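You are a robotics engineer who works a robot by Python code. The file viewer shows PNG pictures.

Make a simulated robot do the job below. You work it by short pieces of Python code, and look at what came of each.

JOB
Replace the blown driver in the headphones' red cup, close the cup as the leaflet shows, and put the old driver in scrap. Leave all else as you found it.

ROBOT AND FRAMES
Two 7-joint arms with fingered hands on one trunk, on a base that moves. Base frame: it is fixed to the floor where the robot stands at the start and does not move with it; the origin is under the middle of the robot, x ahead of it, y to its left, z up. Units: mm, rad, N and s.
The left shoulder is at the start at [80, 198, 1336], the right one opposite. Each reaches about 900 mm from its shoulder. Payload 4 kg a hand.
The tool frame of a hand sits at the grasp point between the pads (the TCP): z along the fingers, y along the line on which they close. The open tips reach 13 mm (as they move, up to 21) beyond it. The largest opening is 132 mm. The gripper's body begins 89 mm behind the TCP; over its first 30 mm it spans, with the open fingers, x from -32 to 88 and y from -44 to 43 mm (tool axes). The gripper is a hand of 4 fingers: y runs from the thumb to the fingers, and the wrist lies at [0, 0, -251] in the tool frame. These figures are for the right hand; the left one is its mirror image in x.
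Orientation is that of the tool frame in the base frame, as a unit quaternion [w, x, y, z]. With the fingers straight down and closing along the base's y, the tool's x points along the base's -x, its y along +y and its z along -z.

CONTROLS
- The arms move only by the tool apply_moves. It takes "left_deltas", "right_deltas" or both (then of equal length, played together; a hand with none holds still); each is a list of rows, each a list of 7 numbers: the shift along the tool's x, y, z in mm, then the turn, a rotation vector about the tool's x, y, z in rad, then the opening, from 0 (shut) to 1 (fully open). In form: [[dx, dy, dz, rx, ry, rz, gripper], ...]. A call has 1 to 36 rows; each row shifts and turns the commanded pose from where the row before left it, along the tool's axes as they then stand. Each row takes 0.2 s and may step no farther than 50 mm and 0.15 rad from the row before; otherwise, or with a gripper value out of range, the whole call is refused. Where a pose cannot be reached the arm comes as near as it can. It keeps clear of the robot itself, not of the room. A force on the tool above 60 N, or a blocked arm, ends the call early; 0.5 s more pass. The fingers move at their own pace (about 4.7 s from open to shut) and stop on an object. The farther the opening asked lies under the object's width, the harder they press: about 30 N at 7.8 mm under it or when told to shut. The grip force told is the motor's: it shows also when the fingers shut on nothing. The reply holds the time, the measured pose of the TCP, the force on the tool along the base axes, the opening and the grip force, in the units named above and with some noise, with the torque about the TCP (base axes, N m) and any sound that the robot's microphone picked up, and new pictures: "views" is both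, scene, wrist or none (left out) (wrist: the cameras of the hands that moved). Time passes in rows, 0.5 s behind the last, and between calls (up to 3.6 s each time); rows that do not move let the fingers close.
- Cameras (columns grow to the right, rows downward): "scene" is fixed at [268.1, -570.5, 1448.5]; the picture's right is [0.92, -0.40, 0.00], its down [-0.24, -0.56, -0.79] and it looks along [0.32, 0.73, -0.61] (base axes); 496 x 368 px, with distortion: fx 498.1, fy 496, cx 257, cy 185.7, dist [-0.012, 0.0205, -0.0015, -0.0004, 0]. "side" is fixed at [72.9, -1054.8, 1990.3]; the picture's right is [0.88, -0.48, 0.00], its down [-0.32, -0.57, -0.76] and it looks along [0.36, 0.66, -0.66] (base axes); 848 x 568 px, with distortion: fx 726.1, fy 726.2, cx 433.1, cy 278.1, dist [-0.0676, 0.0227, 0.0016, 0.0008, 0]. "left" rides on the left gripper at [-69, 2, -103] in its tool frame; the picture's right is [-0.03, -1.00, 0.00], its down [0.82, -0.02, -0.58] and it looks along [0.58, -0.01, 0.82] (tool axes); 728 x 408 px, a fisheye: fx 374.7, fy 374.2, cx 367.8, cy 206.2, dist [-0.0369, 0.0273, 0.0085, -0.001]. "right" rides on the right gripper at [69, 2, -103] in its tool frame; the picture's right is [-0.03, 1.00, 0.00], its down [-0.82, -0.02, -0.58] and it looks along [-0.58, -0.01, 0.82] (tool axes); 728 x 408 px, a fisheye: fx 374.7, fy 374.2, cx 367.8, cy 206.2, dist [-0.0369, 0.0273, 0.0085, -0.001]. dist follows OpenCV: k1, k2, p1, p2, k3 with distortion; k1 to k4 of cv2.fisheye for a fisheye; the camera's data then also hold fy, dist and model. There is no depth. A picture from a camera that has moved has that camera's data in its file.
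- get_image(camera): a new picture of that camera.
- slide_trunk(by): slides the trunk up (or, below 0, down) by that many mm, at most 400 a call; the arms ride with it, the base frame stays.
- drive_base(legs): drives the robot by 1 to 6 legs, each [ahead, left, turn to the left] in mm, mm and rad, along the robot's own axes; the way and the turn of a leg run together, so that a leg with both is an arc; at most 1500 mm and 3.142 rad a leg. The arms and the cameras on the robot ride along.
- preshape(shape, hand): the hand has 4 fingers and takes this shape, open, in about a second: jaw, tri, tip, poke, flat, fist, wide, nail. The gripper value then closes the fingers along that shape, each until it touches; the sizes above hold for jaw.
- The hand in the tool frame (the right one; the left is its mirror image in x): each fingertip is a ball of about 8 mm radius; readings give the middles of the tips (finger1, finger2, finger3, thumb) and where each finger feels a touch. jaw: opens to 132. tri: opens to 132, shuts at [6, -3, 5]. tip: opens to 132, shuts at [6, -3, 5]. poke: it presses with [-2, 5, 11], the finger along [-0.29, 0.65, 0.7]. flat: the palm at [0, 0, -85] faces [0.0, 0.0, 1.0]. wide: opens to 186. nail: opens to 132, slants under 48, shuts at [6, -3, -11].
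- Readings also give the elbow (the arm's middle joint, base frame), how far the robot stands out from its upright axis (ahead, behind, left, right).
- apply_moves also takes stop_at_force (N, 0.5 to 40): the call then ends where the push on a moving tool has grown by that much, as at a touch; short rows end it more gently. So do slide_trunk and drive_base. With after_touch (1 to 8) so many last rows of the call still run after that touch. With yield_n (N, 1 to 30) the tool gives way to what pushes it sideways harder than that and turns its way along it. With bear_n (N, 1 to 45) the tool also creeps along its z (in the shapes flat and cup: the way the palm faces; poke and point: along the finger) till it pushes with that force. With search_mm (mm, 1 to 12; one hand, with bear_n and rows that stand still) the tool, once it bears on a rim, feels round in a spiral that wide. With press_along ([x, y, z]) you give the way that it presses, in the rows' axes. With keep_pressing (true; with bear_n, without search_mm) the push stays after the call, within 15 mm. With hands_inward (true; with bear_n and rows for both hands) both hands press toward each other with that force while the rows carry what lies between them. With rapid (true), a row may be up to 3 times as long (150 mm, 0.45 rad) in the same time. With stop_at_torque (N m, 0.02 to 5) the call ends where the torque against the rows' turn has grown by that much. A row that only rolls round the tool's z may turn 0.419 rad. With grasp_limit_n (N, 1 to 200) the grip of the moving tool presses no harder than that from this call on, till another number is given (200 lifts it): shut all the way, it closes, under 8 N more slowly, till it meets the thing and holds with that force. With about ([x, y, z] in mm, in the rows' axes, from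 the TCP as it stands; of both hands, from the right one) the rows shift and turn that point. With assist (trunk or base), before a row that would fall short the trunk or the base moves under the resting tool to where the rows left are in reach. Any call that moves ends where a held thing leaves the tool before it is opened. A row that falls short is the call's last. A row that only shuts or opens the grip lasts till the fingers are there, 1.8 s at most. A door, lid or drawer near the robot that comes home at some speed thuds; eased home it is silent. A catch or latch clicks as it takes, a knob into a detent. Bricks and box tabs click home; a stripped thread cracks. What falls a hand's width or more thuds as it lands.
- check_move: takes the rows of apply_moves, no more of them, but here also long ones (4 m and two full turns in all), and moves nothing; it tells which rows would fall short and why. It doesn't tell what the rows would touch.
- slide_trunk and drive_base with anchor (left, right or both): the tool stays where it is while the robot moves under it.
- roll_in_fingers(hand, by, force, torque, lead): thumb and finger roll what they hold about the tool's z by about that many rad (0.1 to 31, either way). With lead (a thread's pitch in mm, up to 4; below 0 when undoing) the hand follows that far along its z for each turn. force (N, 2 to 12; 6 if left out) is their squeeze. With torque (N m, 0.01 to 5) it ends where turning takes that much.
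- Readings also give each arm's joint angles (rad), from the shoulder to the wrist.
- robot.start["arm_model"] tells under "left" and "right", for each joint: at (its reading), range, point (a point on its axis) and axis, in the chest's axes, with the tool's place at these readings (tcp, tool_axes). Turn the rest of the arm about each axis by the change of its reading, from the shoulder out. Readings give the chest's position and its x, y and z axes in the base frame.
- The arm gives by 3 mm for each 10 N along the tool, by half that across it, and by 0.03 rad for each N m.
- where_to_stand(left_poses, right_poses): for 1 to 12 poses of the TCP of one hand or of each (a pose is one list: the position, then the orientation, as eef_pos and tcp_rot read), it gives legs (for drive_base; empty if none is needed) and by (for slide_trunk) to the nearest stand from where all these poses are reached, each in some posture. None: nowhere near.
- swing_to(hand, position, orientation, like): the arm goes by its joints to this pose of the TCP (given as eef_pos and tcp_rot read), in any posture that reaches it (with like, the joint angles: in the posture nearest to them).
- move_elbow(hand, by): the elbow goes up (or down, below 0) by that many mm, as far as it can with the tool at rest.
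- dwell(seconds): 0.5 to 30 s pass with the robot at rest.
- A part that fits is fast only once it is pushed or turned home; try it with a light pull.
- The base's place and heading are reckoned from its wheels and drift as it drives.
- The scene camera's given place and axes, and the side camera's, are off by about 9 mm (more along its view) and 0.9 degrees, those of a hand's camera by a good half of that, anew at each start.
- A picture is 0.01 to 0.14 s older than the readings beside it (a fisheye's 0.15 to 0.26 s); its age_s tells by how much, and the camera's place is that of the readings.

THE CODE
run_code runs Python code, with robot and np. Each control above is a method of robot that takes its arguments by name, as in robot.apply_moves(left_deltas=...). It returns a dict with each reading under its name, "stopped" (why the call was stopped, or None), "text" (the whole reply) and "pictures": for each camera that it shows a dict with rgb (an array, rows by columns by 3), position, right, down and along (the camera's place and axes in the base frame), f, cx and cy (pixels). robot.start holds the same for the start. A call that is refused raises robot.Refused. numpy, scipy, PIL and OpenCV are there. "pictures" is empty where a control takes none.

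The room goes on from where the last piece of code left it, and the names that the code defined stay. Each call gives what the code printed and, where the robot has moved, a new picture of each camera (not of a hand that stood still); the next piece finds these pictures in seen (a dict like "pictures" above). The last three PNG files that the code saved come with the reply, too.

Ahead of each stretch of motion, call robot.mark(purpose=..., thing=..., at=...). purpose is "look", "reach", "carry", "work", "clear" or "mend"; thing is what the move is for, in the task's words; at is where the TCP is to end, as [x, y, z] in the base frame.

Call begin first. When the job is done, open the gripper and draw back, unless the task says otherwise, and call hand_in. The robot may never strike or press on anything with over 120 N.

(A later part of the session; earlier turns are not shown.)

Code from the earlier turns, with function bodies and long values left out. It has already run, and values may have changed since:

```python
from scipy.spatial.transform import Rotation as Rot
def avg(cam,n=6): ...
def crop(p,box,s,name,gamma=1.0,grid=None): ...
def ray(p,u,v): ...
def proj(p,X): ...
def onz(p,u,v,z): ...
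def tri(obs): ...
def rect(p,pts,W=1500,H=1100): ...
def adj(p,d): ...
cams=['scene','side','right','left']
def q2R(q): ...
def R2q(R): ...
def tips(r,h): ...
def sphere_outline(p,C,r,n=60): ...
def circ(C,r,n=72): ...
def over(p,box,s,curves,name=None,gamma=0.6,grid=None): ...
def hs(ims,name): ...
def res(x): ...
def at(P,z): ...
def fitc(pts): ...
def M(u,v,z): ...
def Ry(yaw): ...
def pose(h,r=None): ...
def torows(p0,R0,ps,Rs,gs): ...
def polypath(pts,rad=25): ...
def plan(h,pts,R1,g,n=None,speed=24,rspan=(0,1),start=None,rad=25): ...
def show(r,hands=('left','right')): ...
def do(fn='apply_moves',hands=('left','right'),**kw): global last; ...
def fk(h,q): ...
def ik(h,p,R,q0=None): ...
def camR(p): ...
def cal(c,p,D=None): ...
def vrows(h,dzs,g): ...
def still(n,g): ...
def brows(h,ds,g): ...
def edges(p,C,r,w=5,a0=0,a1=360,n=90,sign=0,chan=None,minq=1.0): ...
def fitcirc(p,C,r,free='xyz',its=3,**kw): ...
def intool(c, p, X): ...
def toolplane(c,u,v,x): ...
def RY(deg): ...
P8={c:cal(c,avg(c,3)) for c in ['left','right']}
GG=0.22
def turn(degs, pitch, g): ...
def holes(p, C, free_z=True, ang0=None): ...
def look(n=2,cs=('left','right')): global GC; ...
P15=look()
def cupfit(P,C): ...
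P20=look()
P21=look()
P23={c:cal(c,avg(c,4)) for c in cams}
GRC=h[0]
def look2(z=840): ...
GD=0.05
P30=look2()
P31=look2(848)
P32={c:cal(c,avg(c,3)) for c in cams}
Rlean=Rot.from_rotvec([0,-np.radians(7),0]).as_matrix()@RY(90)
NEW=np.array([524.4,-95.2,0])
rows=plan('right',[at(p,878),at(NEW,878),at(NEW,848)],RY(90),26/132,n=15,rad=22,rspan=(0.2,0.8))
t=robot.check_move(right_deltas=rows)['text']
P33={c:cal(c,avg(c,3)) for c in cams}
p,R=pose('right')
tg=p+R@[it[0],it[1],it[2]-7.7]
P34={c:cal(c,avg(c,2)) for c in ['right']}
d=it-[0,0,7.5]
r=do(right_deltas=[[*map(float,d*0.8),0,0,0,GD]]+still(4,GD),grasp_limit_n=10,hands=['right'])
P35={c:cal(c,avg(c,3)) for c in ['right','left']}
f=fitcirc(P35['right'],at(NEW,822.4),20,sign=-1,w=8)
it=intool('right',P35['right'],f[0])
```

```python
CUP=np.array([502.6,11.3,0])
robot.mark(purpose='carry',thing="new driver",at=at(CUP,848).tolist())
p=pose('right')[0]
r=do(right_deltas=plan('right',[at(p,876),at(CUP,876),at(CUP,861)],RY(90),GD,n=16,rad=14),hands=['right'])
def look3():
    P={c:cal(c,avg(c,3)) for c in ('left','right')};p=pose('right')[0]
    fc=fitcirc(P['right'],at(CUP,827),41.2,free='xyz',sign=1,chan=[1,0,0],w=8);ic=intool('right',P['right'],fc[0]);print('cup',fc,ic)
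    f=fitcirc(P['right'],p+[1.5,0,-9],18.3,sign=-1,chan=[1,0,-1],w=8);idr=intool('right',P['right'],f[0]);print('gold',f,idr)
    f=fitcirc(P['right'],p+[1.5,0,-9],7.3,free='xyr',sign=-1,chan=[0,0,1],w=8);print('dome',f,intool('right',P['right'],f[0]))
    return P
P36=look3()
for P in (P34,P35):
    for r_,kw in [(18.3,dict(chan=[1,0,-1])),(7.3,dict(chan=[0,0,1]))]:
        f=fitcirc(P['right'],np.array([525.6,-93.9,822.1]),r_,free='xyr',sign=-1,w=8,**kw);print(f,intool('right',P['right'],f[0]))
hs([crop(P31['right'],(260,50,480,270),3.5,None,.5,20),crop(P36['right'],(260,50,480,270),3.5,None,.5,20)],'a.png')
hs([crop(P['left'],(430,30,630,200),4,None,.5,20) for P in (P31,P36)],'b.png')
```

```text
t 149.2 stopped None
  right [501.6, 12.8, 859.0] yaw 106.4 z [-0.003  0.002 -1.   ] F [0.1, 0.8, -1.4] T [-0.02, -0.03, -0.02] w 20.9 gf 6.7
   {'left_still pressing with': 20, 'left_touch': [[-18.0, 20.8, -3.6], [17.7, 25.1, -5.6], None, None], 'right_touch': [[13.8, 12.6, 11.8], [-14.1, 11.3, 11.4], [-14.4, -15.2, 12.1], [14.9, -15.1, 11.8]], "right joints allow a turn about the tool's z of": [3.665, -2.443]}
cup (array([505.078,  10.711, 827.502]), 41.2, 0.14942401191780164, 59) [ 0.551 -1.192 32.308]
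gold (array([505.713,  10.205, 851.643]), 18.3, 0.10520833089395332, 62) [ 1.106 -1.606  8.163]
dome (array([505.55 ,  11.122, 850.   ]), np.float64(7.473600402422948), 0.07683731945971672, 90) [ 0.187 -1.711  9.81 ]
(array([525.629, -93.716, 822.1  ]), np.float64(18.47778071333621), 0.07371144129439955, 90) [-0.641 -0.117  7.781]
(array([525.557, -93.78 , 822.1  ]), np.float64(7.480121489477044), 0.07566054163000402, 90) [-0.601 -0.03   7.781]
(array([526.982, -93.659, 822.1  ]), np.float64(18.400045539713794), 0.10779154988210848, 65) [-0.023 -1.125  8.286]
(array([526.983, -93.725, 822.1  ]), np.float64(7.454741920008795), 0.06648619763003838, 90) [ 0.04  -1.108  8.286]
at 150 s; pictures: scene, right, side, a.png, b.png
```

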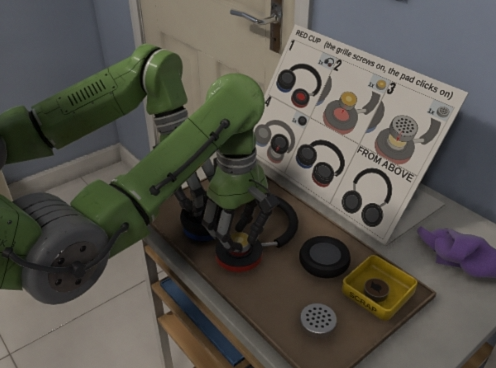

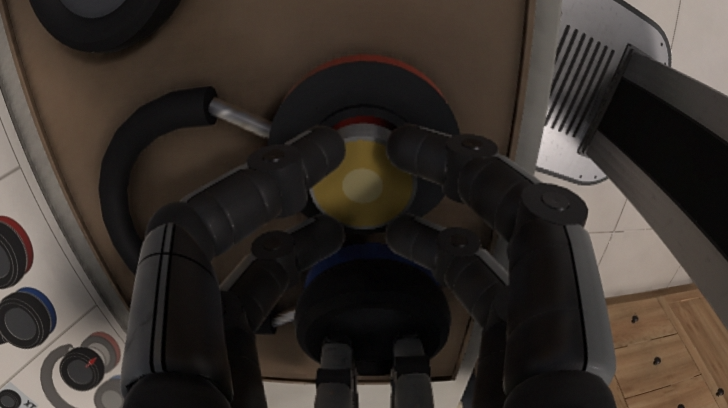

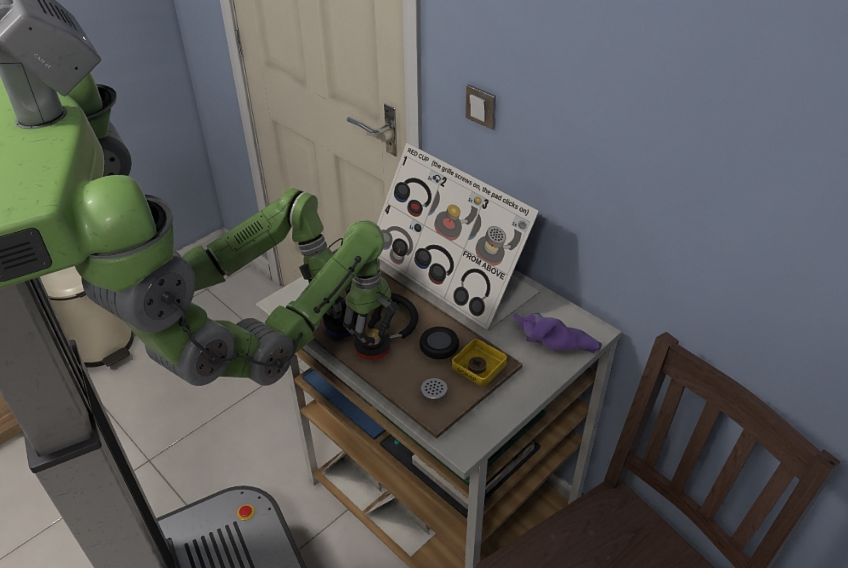

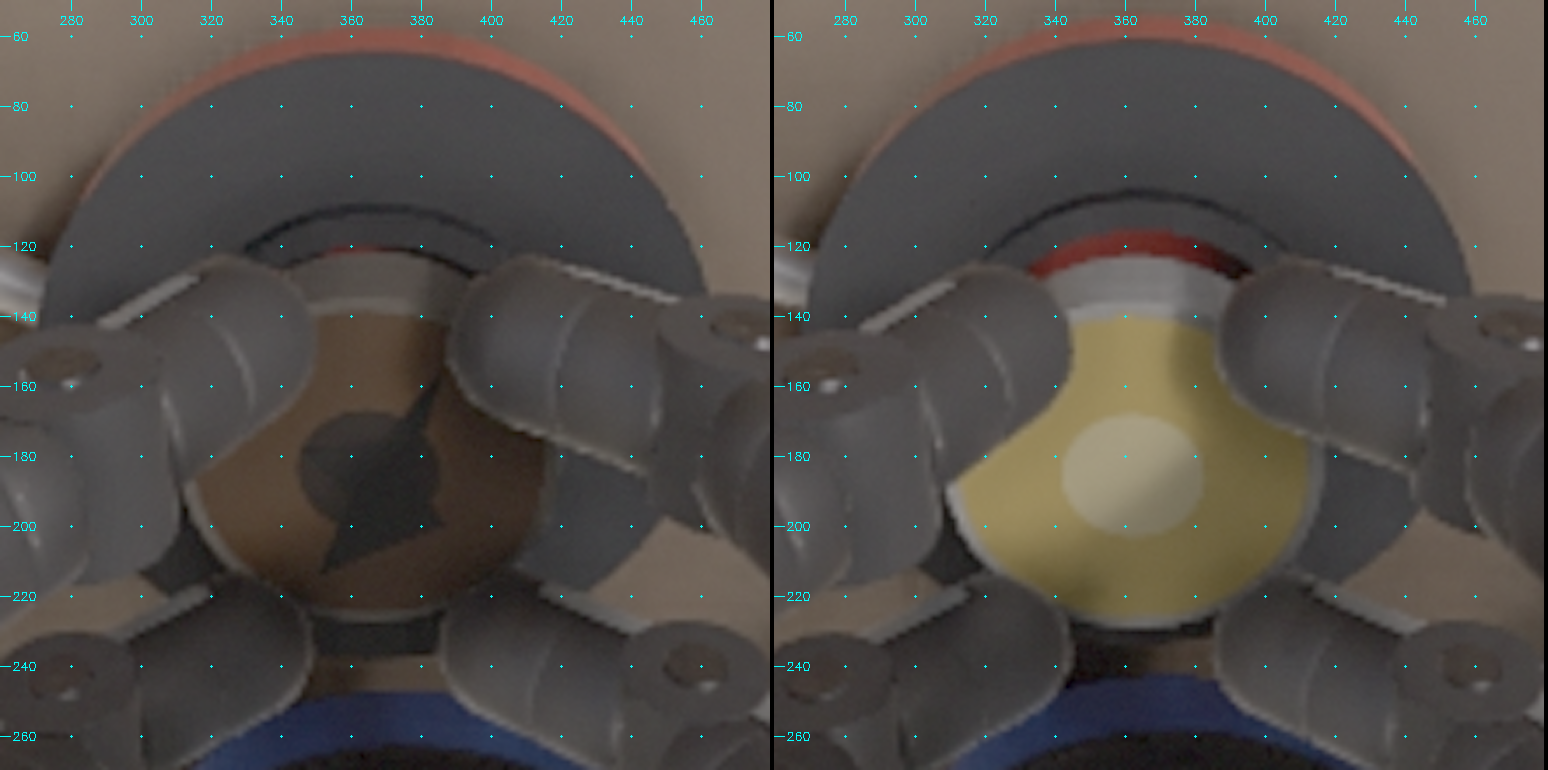

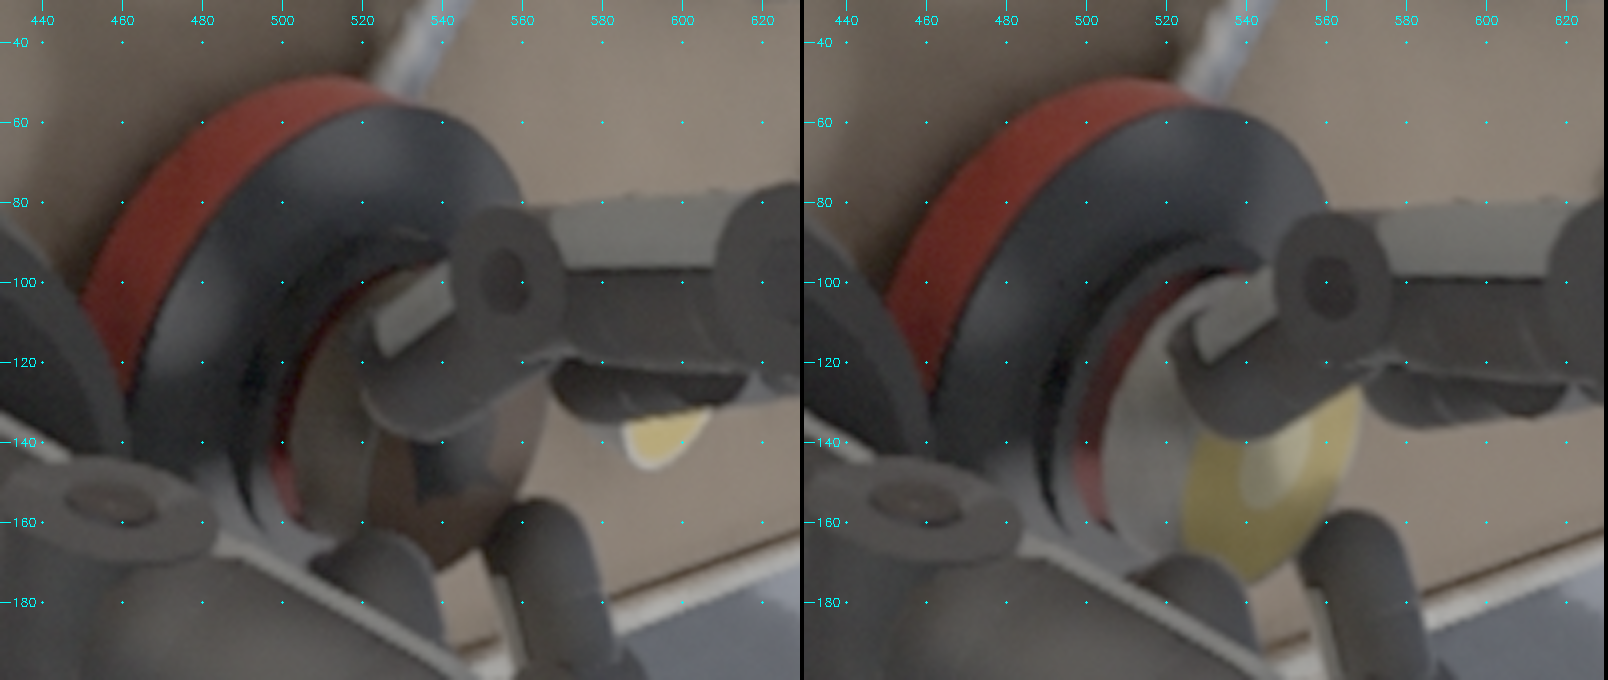

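```python
r=do(right_deltas=vrows('right',[-2,-2,-2,-1.5,-1.5,-1.5,-1.5,-1,-1,-1],GD),stop_at_force=3,hands=['right'])
P37=look3()
hs([crop(P['right'],(260,50,480,270),3.5,None,.5,20) for P in (P30,P37)],'a.png')
hs([crop(P['left'],(430,30,630,200),4,None,.5,20) for P in (P30,P37)],'b.png')
```

```text
t 153.0 stopped stopped in row 5 (right hand): the force on the tool changed by as much as was asked; the commanded pose now lies on the row's line, as far along as the tool got
  right [503.1, 12.1, 854.1] yaw 106.4 z [-0.003  0.002 -1.   ] F [-0.3, -1.3, 1.9] T [0.0, 0.0, 0.01] w 21.2 gf 8.3
   {'left_still pressing with': 20, 'left_touch': [[-18.3, 20.5, -2.9], [18.0, 26.0, -4.9], None, None], 'right_touch': [[15.2, 13.6, 11.4], [-14.0, 11.8, 12.5], [-14.0, -15.5, 11.4], [15.2, -14.7, 12.0]], "right joints allow a turn about the tool's z of": [3.665, -2.443], 'stopped in row 5 (right hand)': "the force on the tool changed by as much as was asked; the commanded pose now lies on the row's line, as far along as the tool got"}
cup (array([503.605,  11.221, 826.59 ]), 41.2, 0.15533651936789283, 57) [ 0.195 -0.821 27.277]
gold (array([504.473,  10.347, 845.803]), 18.3, 0.09151367921155718, 62) [ 1.216 -1.359  8.061]
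dome (array([504.464,  10.69 , 845.1  ]), np.float64(7.445236938039515), 0.061361335193689026, 90) [ 0.887 -1.448  8.765]
at 153 s; pictures: scene, right, side, a.png, b.png
```

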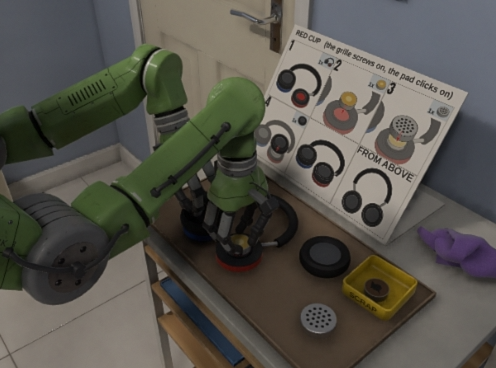

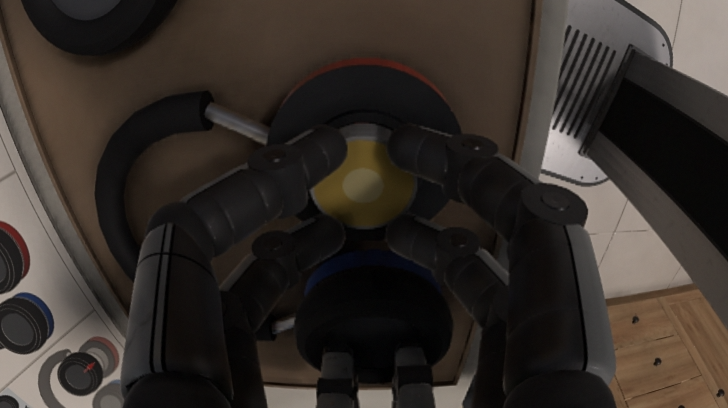

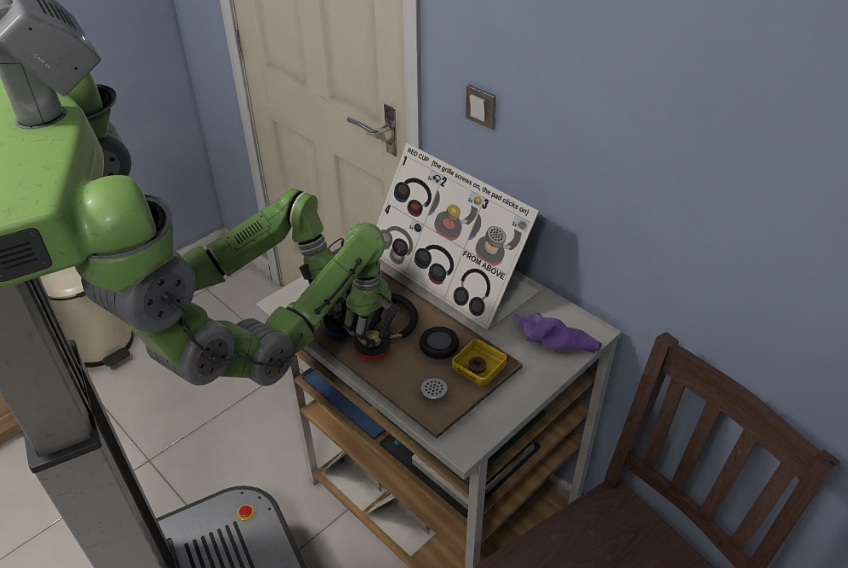

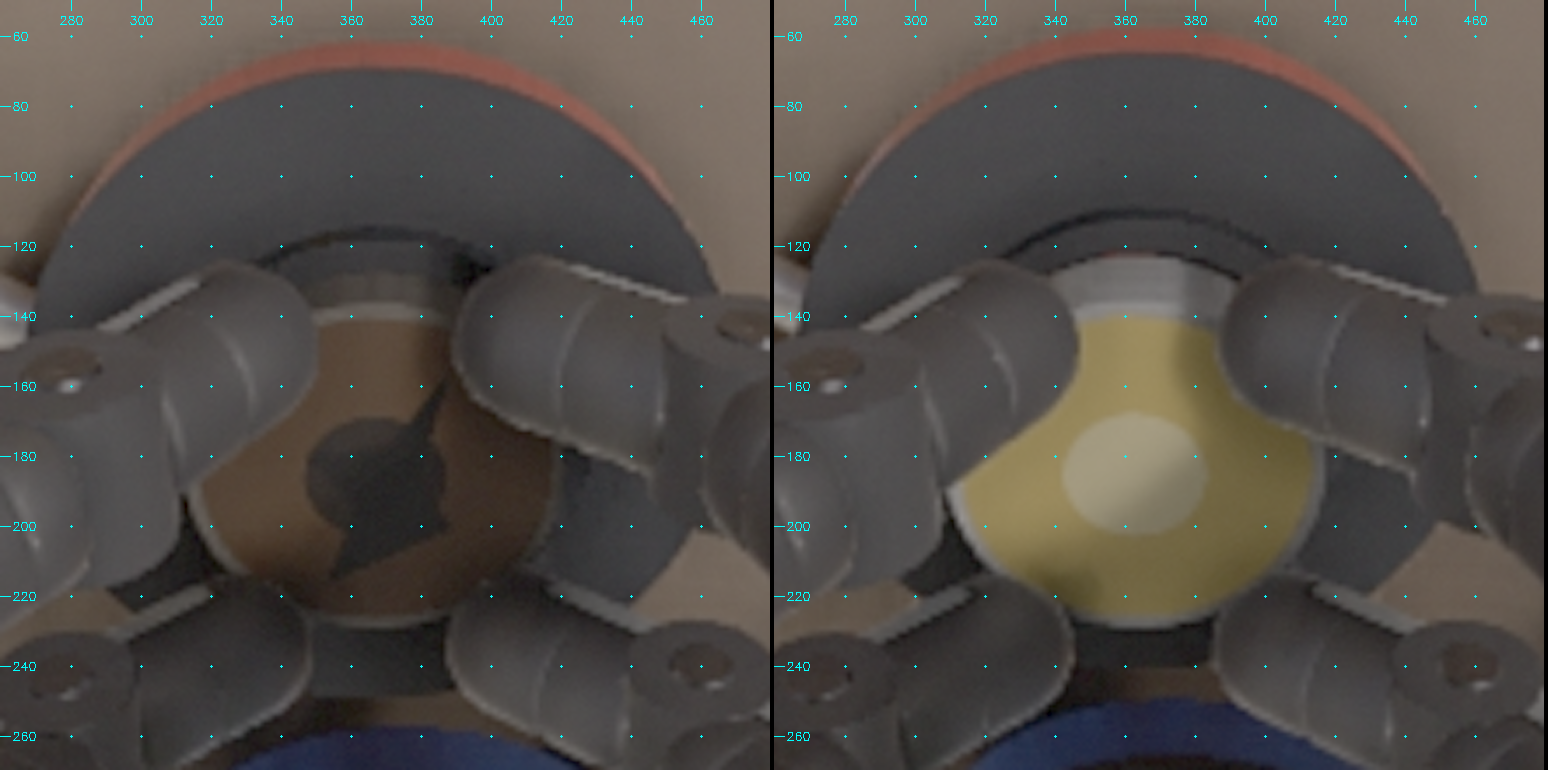

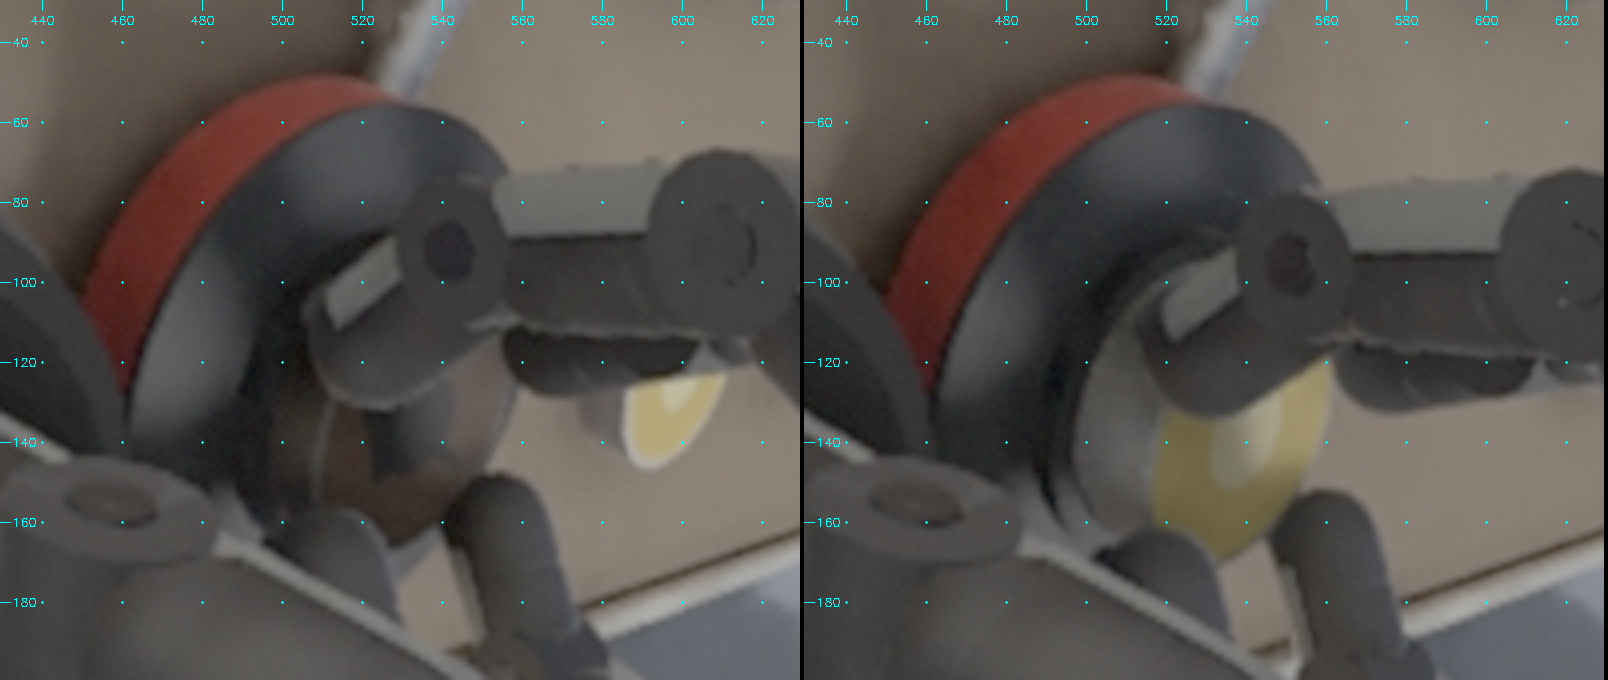

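```python
robot.mark(purpose='work',thing="new driver (seat it)",at=at(CUP,848.5).tolist())
r=do(right_deltas=[[0.2,0.35,0,0,0,0,GD]]*3+still(6,GD),bear_n=3,hands=['right'])
P38=look3()
hs([crop(P['right'],(260,50,480,270),3.5,None,.5,20) for P in (P30,P38)],'a.png')
hs([crop(P['left'],(430,30,630,200),4,None,.5,20) for P in (P30,P38)],'b.png')
```

```text
t 155.7 stopped None
  right [502.4, 12.0, 850.0] yaw 106.4 z [ 0.001  0.002 -1.   ] F [-1.5, -0.6, 2.5] T [-0.02, -0.06, 0.0] w 20.2 gf 9.9
   {'left_mean force': [-0.12, -0.22, 19.3], 'left_still pressing with': 20, 'left_touch': [[-18.5, 20.5, -3.2], [17.6, 26.8, -4.9], None, None], 'right_mean force': [-0.26, -0.14, 1.46], 'right_touch': [[14.3, 13.7, 12.3], [-13.9, 11.4, 12.5], [-13.7, -15.4, 12.6], [15.0, -14.9, 12.0]], "right joints allow a turn about the tool's z of": [3.665, -2.443]}
cup (array([503.818,  11.673, 825.819]), 41.2, 0.17107287973315266, 53) [ 0.138 -1.114 23.032]
gold (array([504.463,  11.119, 840.041]), 18.3, 0.09222127076503561, 62) [ 0.817 -1.571  8.809]
dome (array([504.6  ,  10.379, 841.   ]), np.float64(7.340660282503709), 0.0788484313704001, 90) [ 1.563 -1.495  7.848]
at 156 s; pictures: scene, right, side, a.png, b.png
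```

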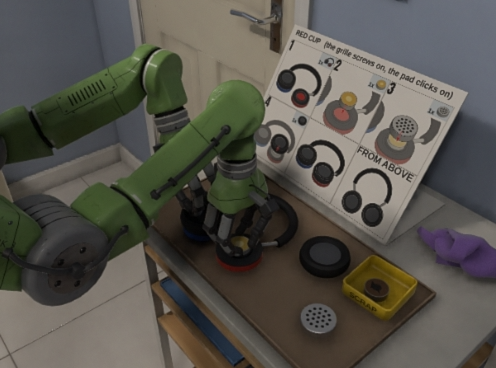

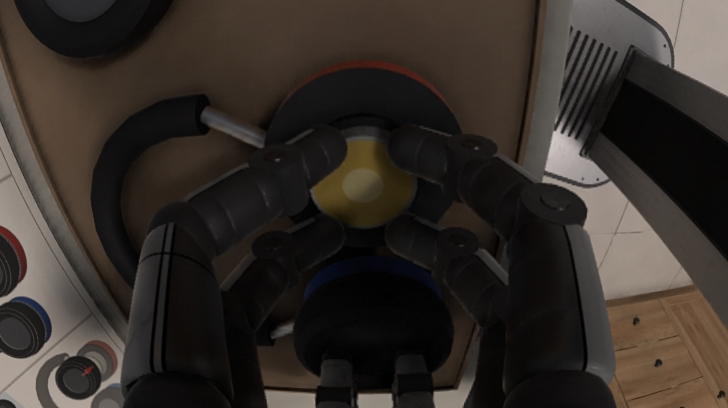

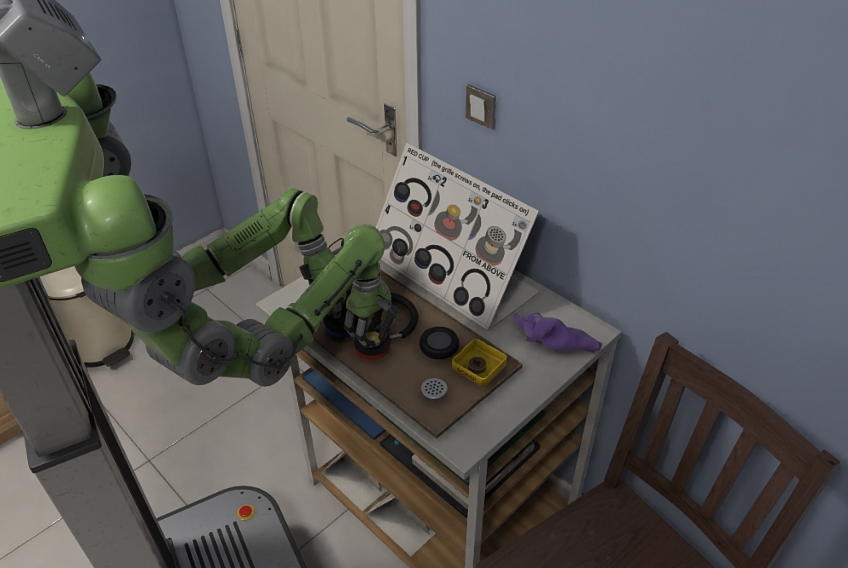

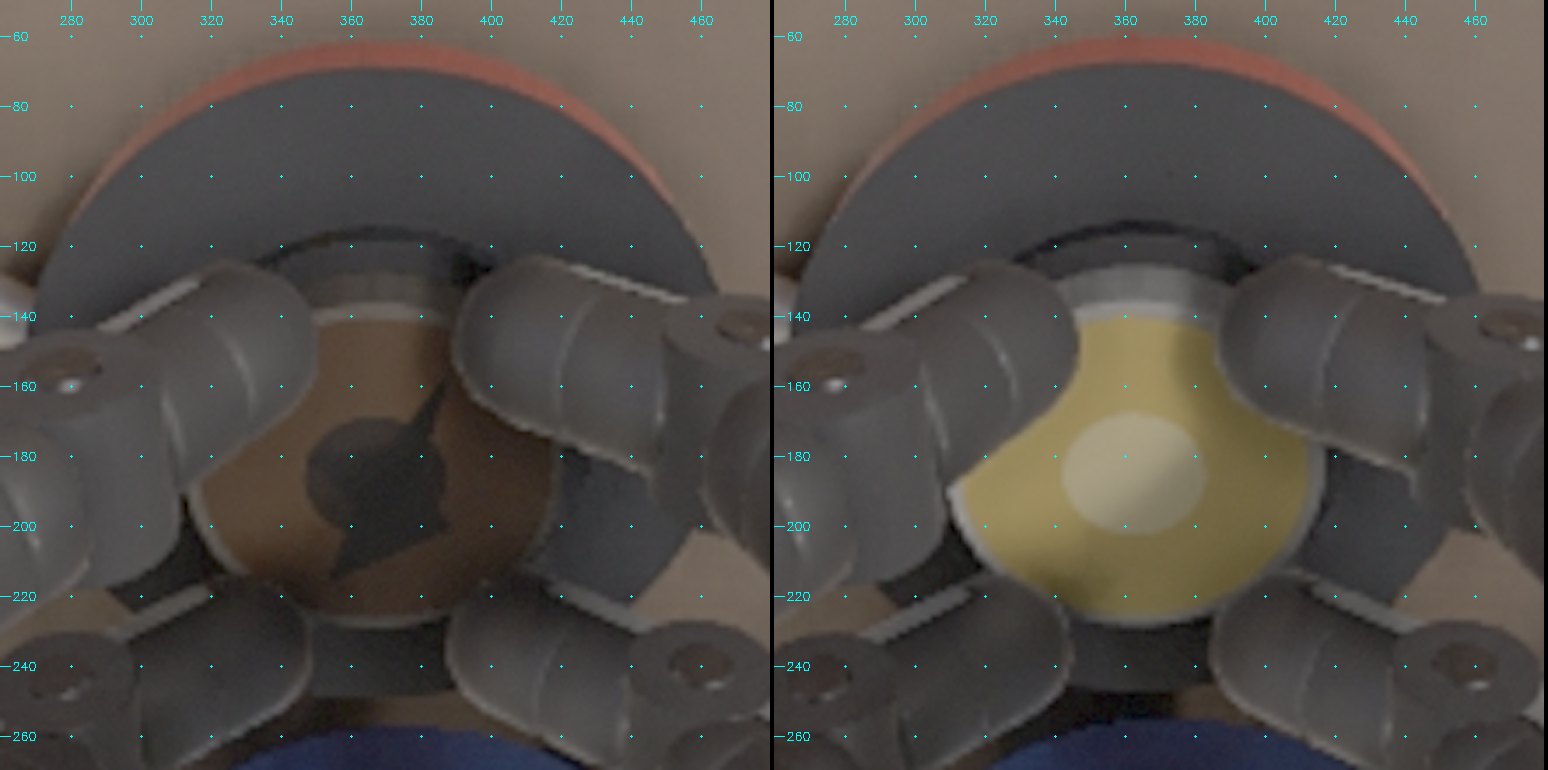

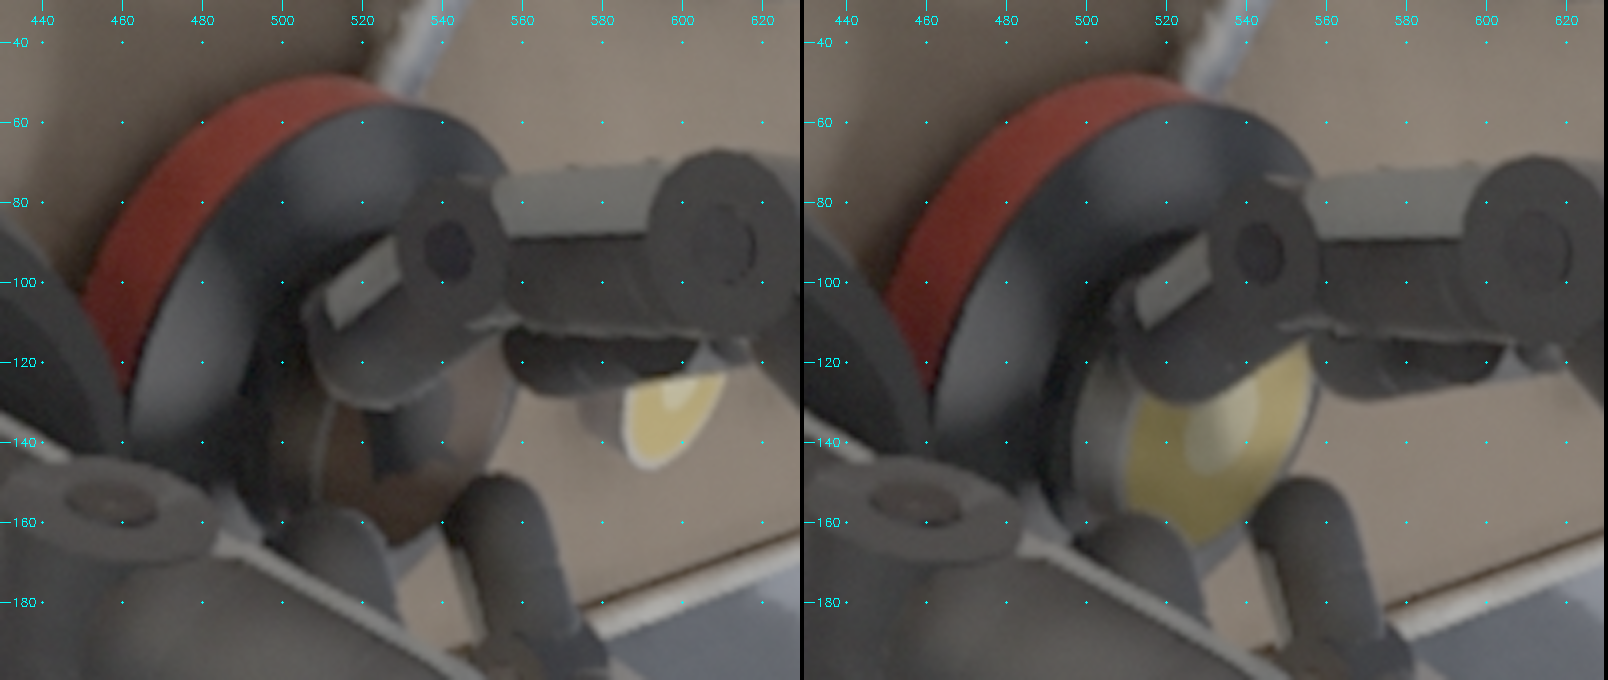

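```python
robot.mark(purpose='clear',thing="new driver",at=pose('right')[0].tolist())
r=do(right_deltas=still(2,34/132),hands=['right'])
robot.mark(purpose='reach',thing="grille",at=at(GRC,848).tolist())
p=pose('right')[0];GP=np.array([558.0,-168.2,0])
rows=plan('right',[at(p,882),at(GP,876),at(GP,848)],RY(150),62/132,n=16,rad=22,rspan=(0.1,0.9))
t=robot.check_move(right_deltas=rows)['text'];print(t)
assert t.startswith('every')
r=do(right_deltas=rows)
P39={c:cal(c,avg(c,3)) for c in cams}
h=holes(P39['right'],GRC);it=intool('right',P39['right'],h[0]);print(h,it)
for P in (P23,P39):
    fb=fitcirc(P['left'],np.array([502,9,827.]),42,free='xyz',sign=1,chan=[1,-0.7,0],a0=-120,a1=100,w=8)
    fd=fitcirc(P['left'],at(fb[0],841),20,free='xyz',sign=-1,w=4);print(fb,fd,fd[0]-fb[0])
hs([crop(P['left'],(440,40,590,190),5,None,.5,20) for P in (P23,P39)],'b.png')
```

```text
t 157.2 stopped None
  right [502.3, 11.3, 848.9] yaw 106.4 z [-0.003  0.002 -1.   ] F [0.2, 0.0, 0.1] T [-0.03, 0.02, 0.0] w 35.1 gf 0.0
   {'left_mean force': [-0.05, -0.13, 19.33], 'left_still pressing with': 20, 'left_touch': [[-18.3, 20.7, -3.4], [18.0, 26.2, -4.5], None, None], 'right_mean force': [0.0, 0.13, 0.77], "right joints allow a turn about the tool's z of": [3.665, -2.443]}
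every row is in reach
right fingertips at the last pose, as now bent (base frame): [[570.0, -197.0, 842.0], [535.0, -188.0, 842.0], [547.0, -140.0, 842.0], [582.0, -148.0, 842.0]]
t 160.8 stopped None
  left [471.2, 113.8, 857.1] yaw 16.7 z [ 0.127 -0.413 -0.902] F [-0.2, 0.7, 19.0] T [0.41, 0.31, -0.01] w 11.3 gf 2.9
  right [558.4, -168.5, 846.6] yaw 166.4 z [ 0.003  0.006 -1.   ] F [0.1, -0.3, -0.1] T [0.0, 0.02, 0.0] w 61.2 gf 0.0
   {'left_still pressing with': 20, 'left_touch': [[-17.9, 21.1, -3.0], [17.5, 25.8, -4.9], None, None], "right joints allow a turn about the tool's z of": [5.061, -1.047]}
(array([ 557.039, -167.882,  820.954]), 50.6, 19, 0.12) [-0.1    1.156 26.048]
(array([502.021,  12.49 , 828.745]), 42, 0.16056830168445657, 90) (array([503.576,  12.983, 841.046]), 20, 0.14924267771878874, 90) [ 1.555  0.493 12.3  ]
(array([500.864,  12.181, 829.   ]), 42, 0.1778400567280478, 90) (array([502.294,  12.727, 841.247]), 20, 0.13949806282858646, 90) [ 1.43   0.546 12.247]
at 161 s; pictures: scene, right, side, b.png
```

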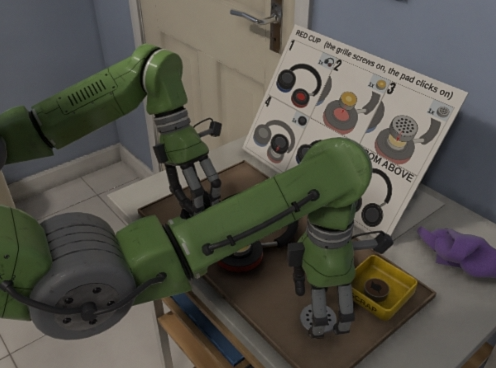

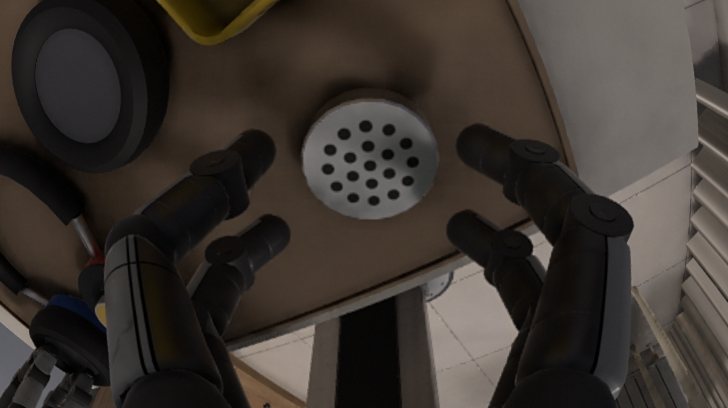

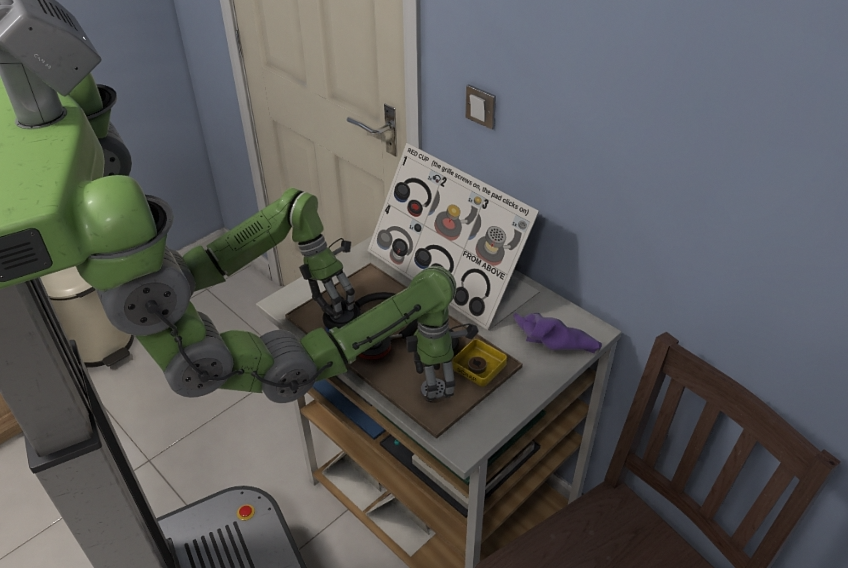

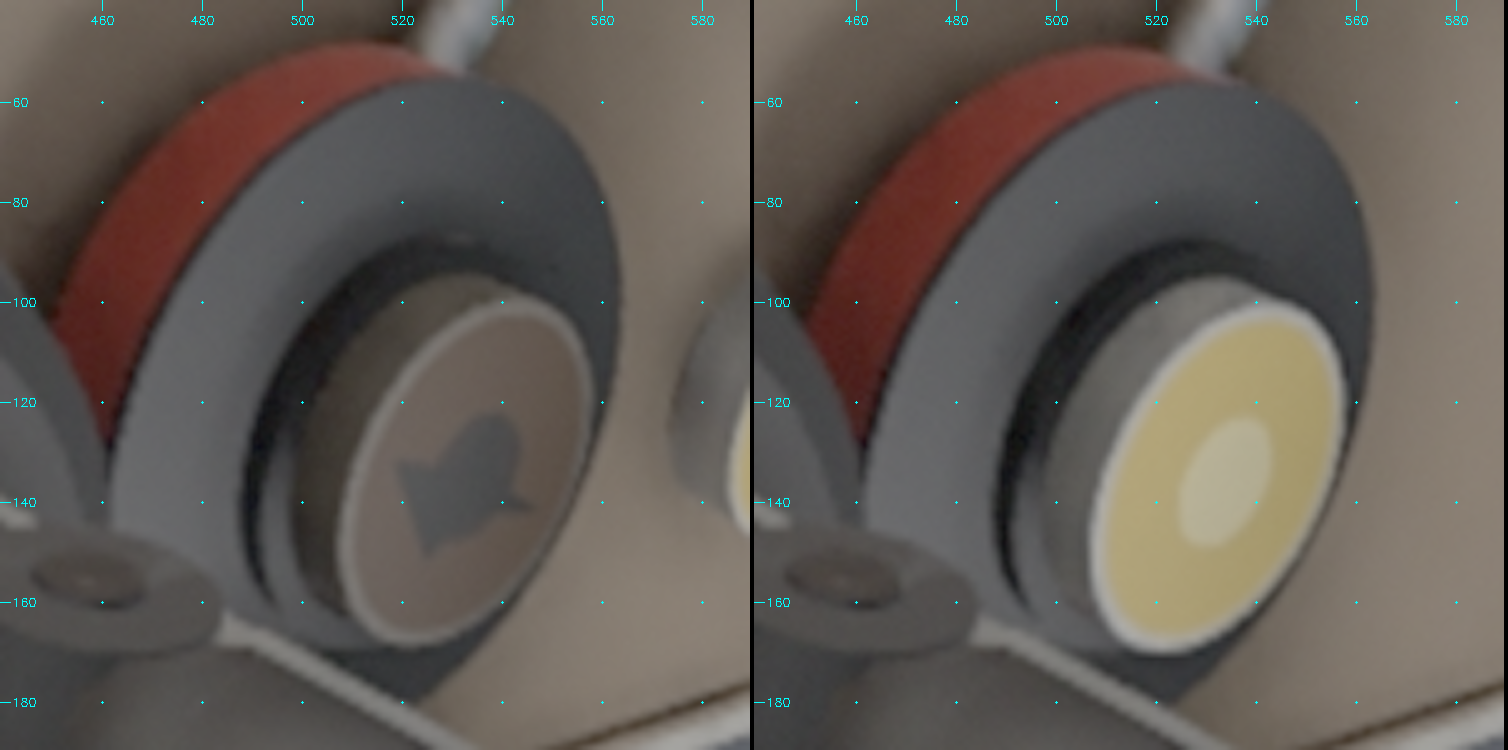

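```python
p,R=pose('right');tg=p+R@[it[0]+0.2,it[1],it[2]-1.8]
robot.mark(purpose='reach',thing="grille",at=tg.tolist())
r=do(right_deltas=plan('right',[at(tg,838),tg],None,62/132,n=5),hands=['right'])
P40={c:cal(c,avg(c,2)) for c in ['right']}
h=holes(P40['right'],GRC);it=intool('right',P40['right'],h[0]);print(h,it)
d=it-[-0.2,0,1.6];assert np.linalg.norm(d)<4
r=do(right_deltas=[[*map(float,d*0.8),0,0,0,GG]]+still(4,GG),grasp_limit_n=22,hands=['right'])
P41={c:cal(c,avg(c,2)) for c in ['right']}
h=holes(P41['right'],GRC);it=intool('right',P41['right'],h[0]);print(h,it)
assert 36<r['right_width']<46
robot.mark(purpose='carry',thing="grille",at=at(CUP,847).tolist())
p=pose('right')[0];CUP=np.array([502.8,11.3,0])
rows=plan('right',[at(p,882),at(CUP,882),at(CUP,863)],RY(220),GG,n=19,rad=18,rspan=(0.1,0.9))
t=robot.check_move(right_deltas=rows)['text'];print(t)
assert t.startswith('every')
r=do(right_deltas=rows)
def look4(dz=2):
    P={c:cal(c,avg(c,3)) for c in ('left','right')};p=pose('right')[0]
    h=holes(P['right'],p-[0,0,dz]);ig=intool('right',P['right'],h[0]);print('grille',h,ig)
    fc=fitcirc(P['right'],at(h[0],826),42,free='xyz',sign=1,chan=[1,0,0],w=8);ic=intool('right',P['right'],fc[0]);print('cup',fc,ic,'cup-grille',ic-ig)
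    P['ig']=ig;P['ic']=ic;P['h']=h
    return P
P42=look4()
for P in (P8,P15,P20,P21):
    h=holes(P['right'],np.array([503,11,844.]) if P is not P15 else np.array([511,12,844.]));fc=cupfit(P,at(h[0],826));print('ref',fc[1]-intool('right',P['right'],h[0]))
hs([crop(P42['right'],(240,40,500,300),3,None,.5,20),crop(P42['left'],(420,0,680,260),3,None,.5,20)],'a.png')
```

```text
t 162.8 stopped None
  right [557.1, -169.7, 823.1] yaw 166.4 z [ 0.003  0.006 -1.   ] F [-0.7, 0.1, 0.4] T [0.01, 0.0, -0.01] w 61.2 gf 0.1
   {'left_still pressing with': 20, 'left_touch': [[-17.9, 20.9, -3.1], [18.5, 26.7, -5.2], None, None], 'right_touch': [None, [-18.8, 38.8, 15.1], None, None], "right joints allow a turn about the tool's z of": [5.061, -1.047]}
(array([ 558.3  , -169.021,  821.04 ]), 50.5, 19, 0.12) [-0.39   0.521  2.224]
t 164.7 stopped None
  right [557.3, -170.1, 822.7] yaw 166.4 z [ 0.003  0.006 -1.   ] F [-0.4, 0.2, 0.3] T [0.02, 0.04, 0.03] w 39.7 gf 22.1
   {'left_mean force': [0.08, 0.35, 19.05], 'left_still pressing with': 20, 'left_touch': [[-18.6, 21.3, -3.4], [18.0, 26.7, -4.4], None, None], 'right_mean force': [-0.1, 0.01, -0.11], 'right_touch': [[16.9, 21.9, 3.6], [-15.4, 22.3, 4.4], [-17.1, -23.0, 4.8], [15.3, -21.5, 1.9]], "right joints allow a turn about the tool's z of": [5.061, -1.047]}
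(array([ 557.6  , -168.409,  822.597]), 54.0, 19, 0.16) [-1.555 -0.165  0.271]
every row is in reach
right fingertips at the last pose, as now bent (base frame): [[535.0, 12.0, 858.0], [515.0, -18.0, 858.0], [471.0, 11.0, 858.0], [492.0, 42.0, 858.0]]
t 169.1 stopped None
  left [471.2, 113.9, 857.1] yaw 16.7 z [ 0.127 -0.413 -0.902] F [-0.1, -0.2, 18.4] T [0.38, 0.3, 0.0] w 11.2 gf 3.0
  right [501.9, 12.1, 861.8] yaw -123.5 z [-0.003 -0.004 -1.   ] F [-0.1, 0.4, -0.1] T [0.0, -0.02, 0.04] w 39.6 gf 22.1
   {'left_still pressing with': 20, 'left_touch': [[-17.7, 20.4, -2.7], [18.3, 26.5, -4.7], None, None], 'right_touch': [[16.5, 21.8, 4.5], [-16.0, 22.0, 4.5], [-17.3, -22.5, 3.7], [15.9, -21.7, 3.3]], "right joints allow a turn about the tool's z of": [5.934, -0.175]}
grille (array([499.431,  10.492, 862.331]), 4.3, 19, 0.12) [-1.332 -0.067 -0.118]
cup (array([499.546,   9.323, 826.425]), 42, 0.1856252670305487, 60) [-1.984  0.702 35.793] cup-grille [-0.652  0.768 35.911]
ref [-0.234  0.069 16.47 ]
ref [-0.337 -0.069 17.812]
ref [-0.515 -0.257 18.889]
ref [-0.741  0.083 21.16 ]
at 169 s; pictures: scene, right, side, a.png
```

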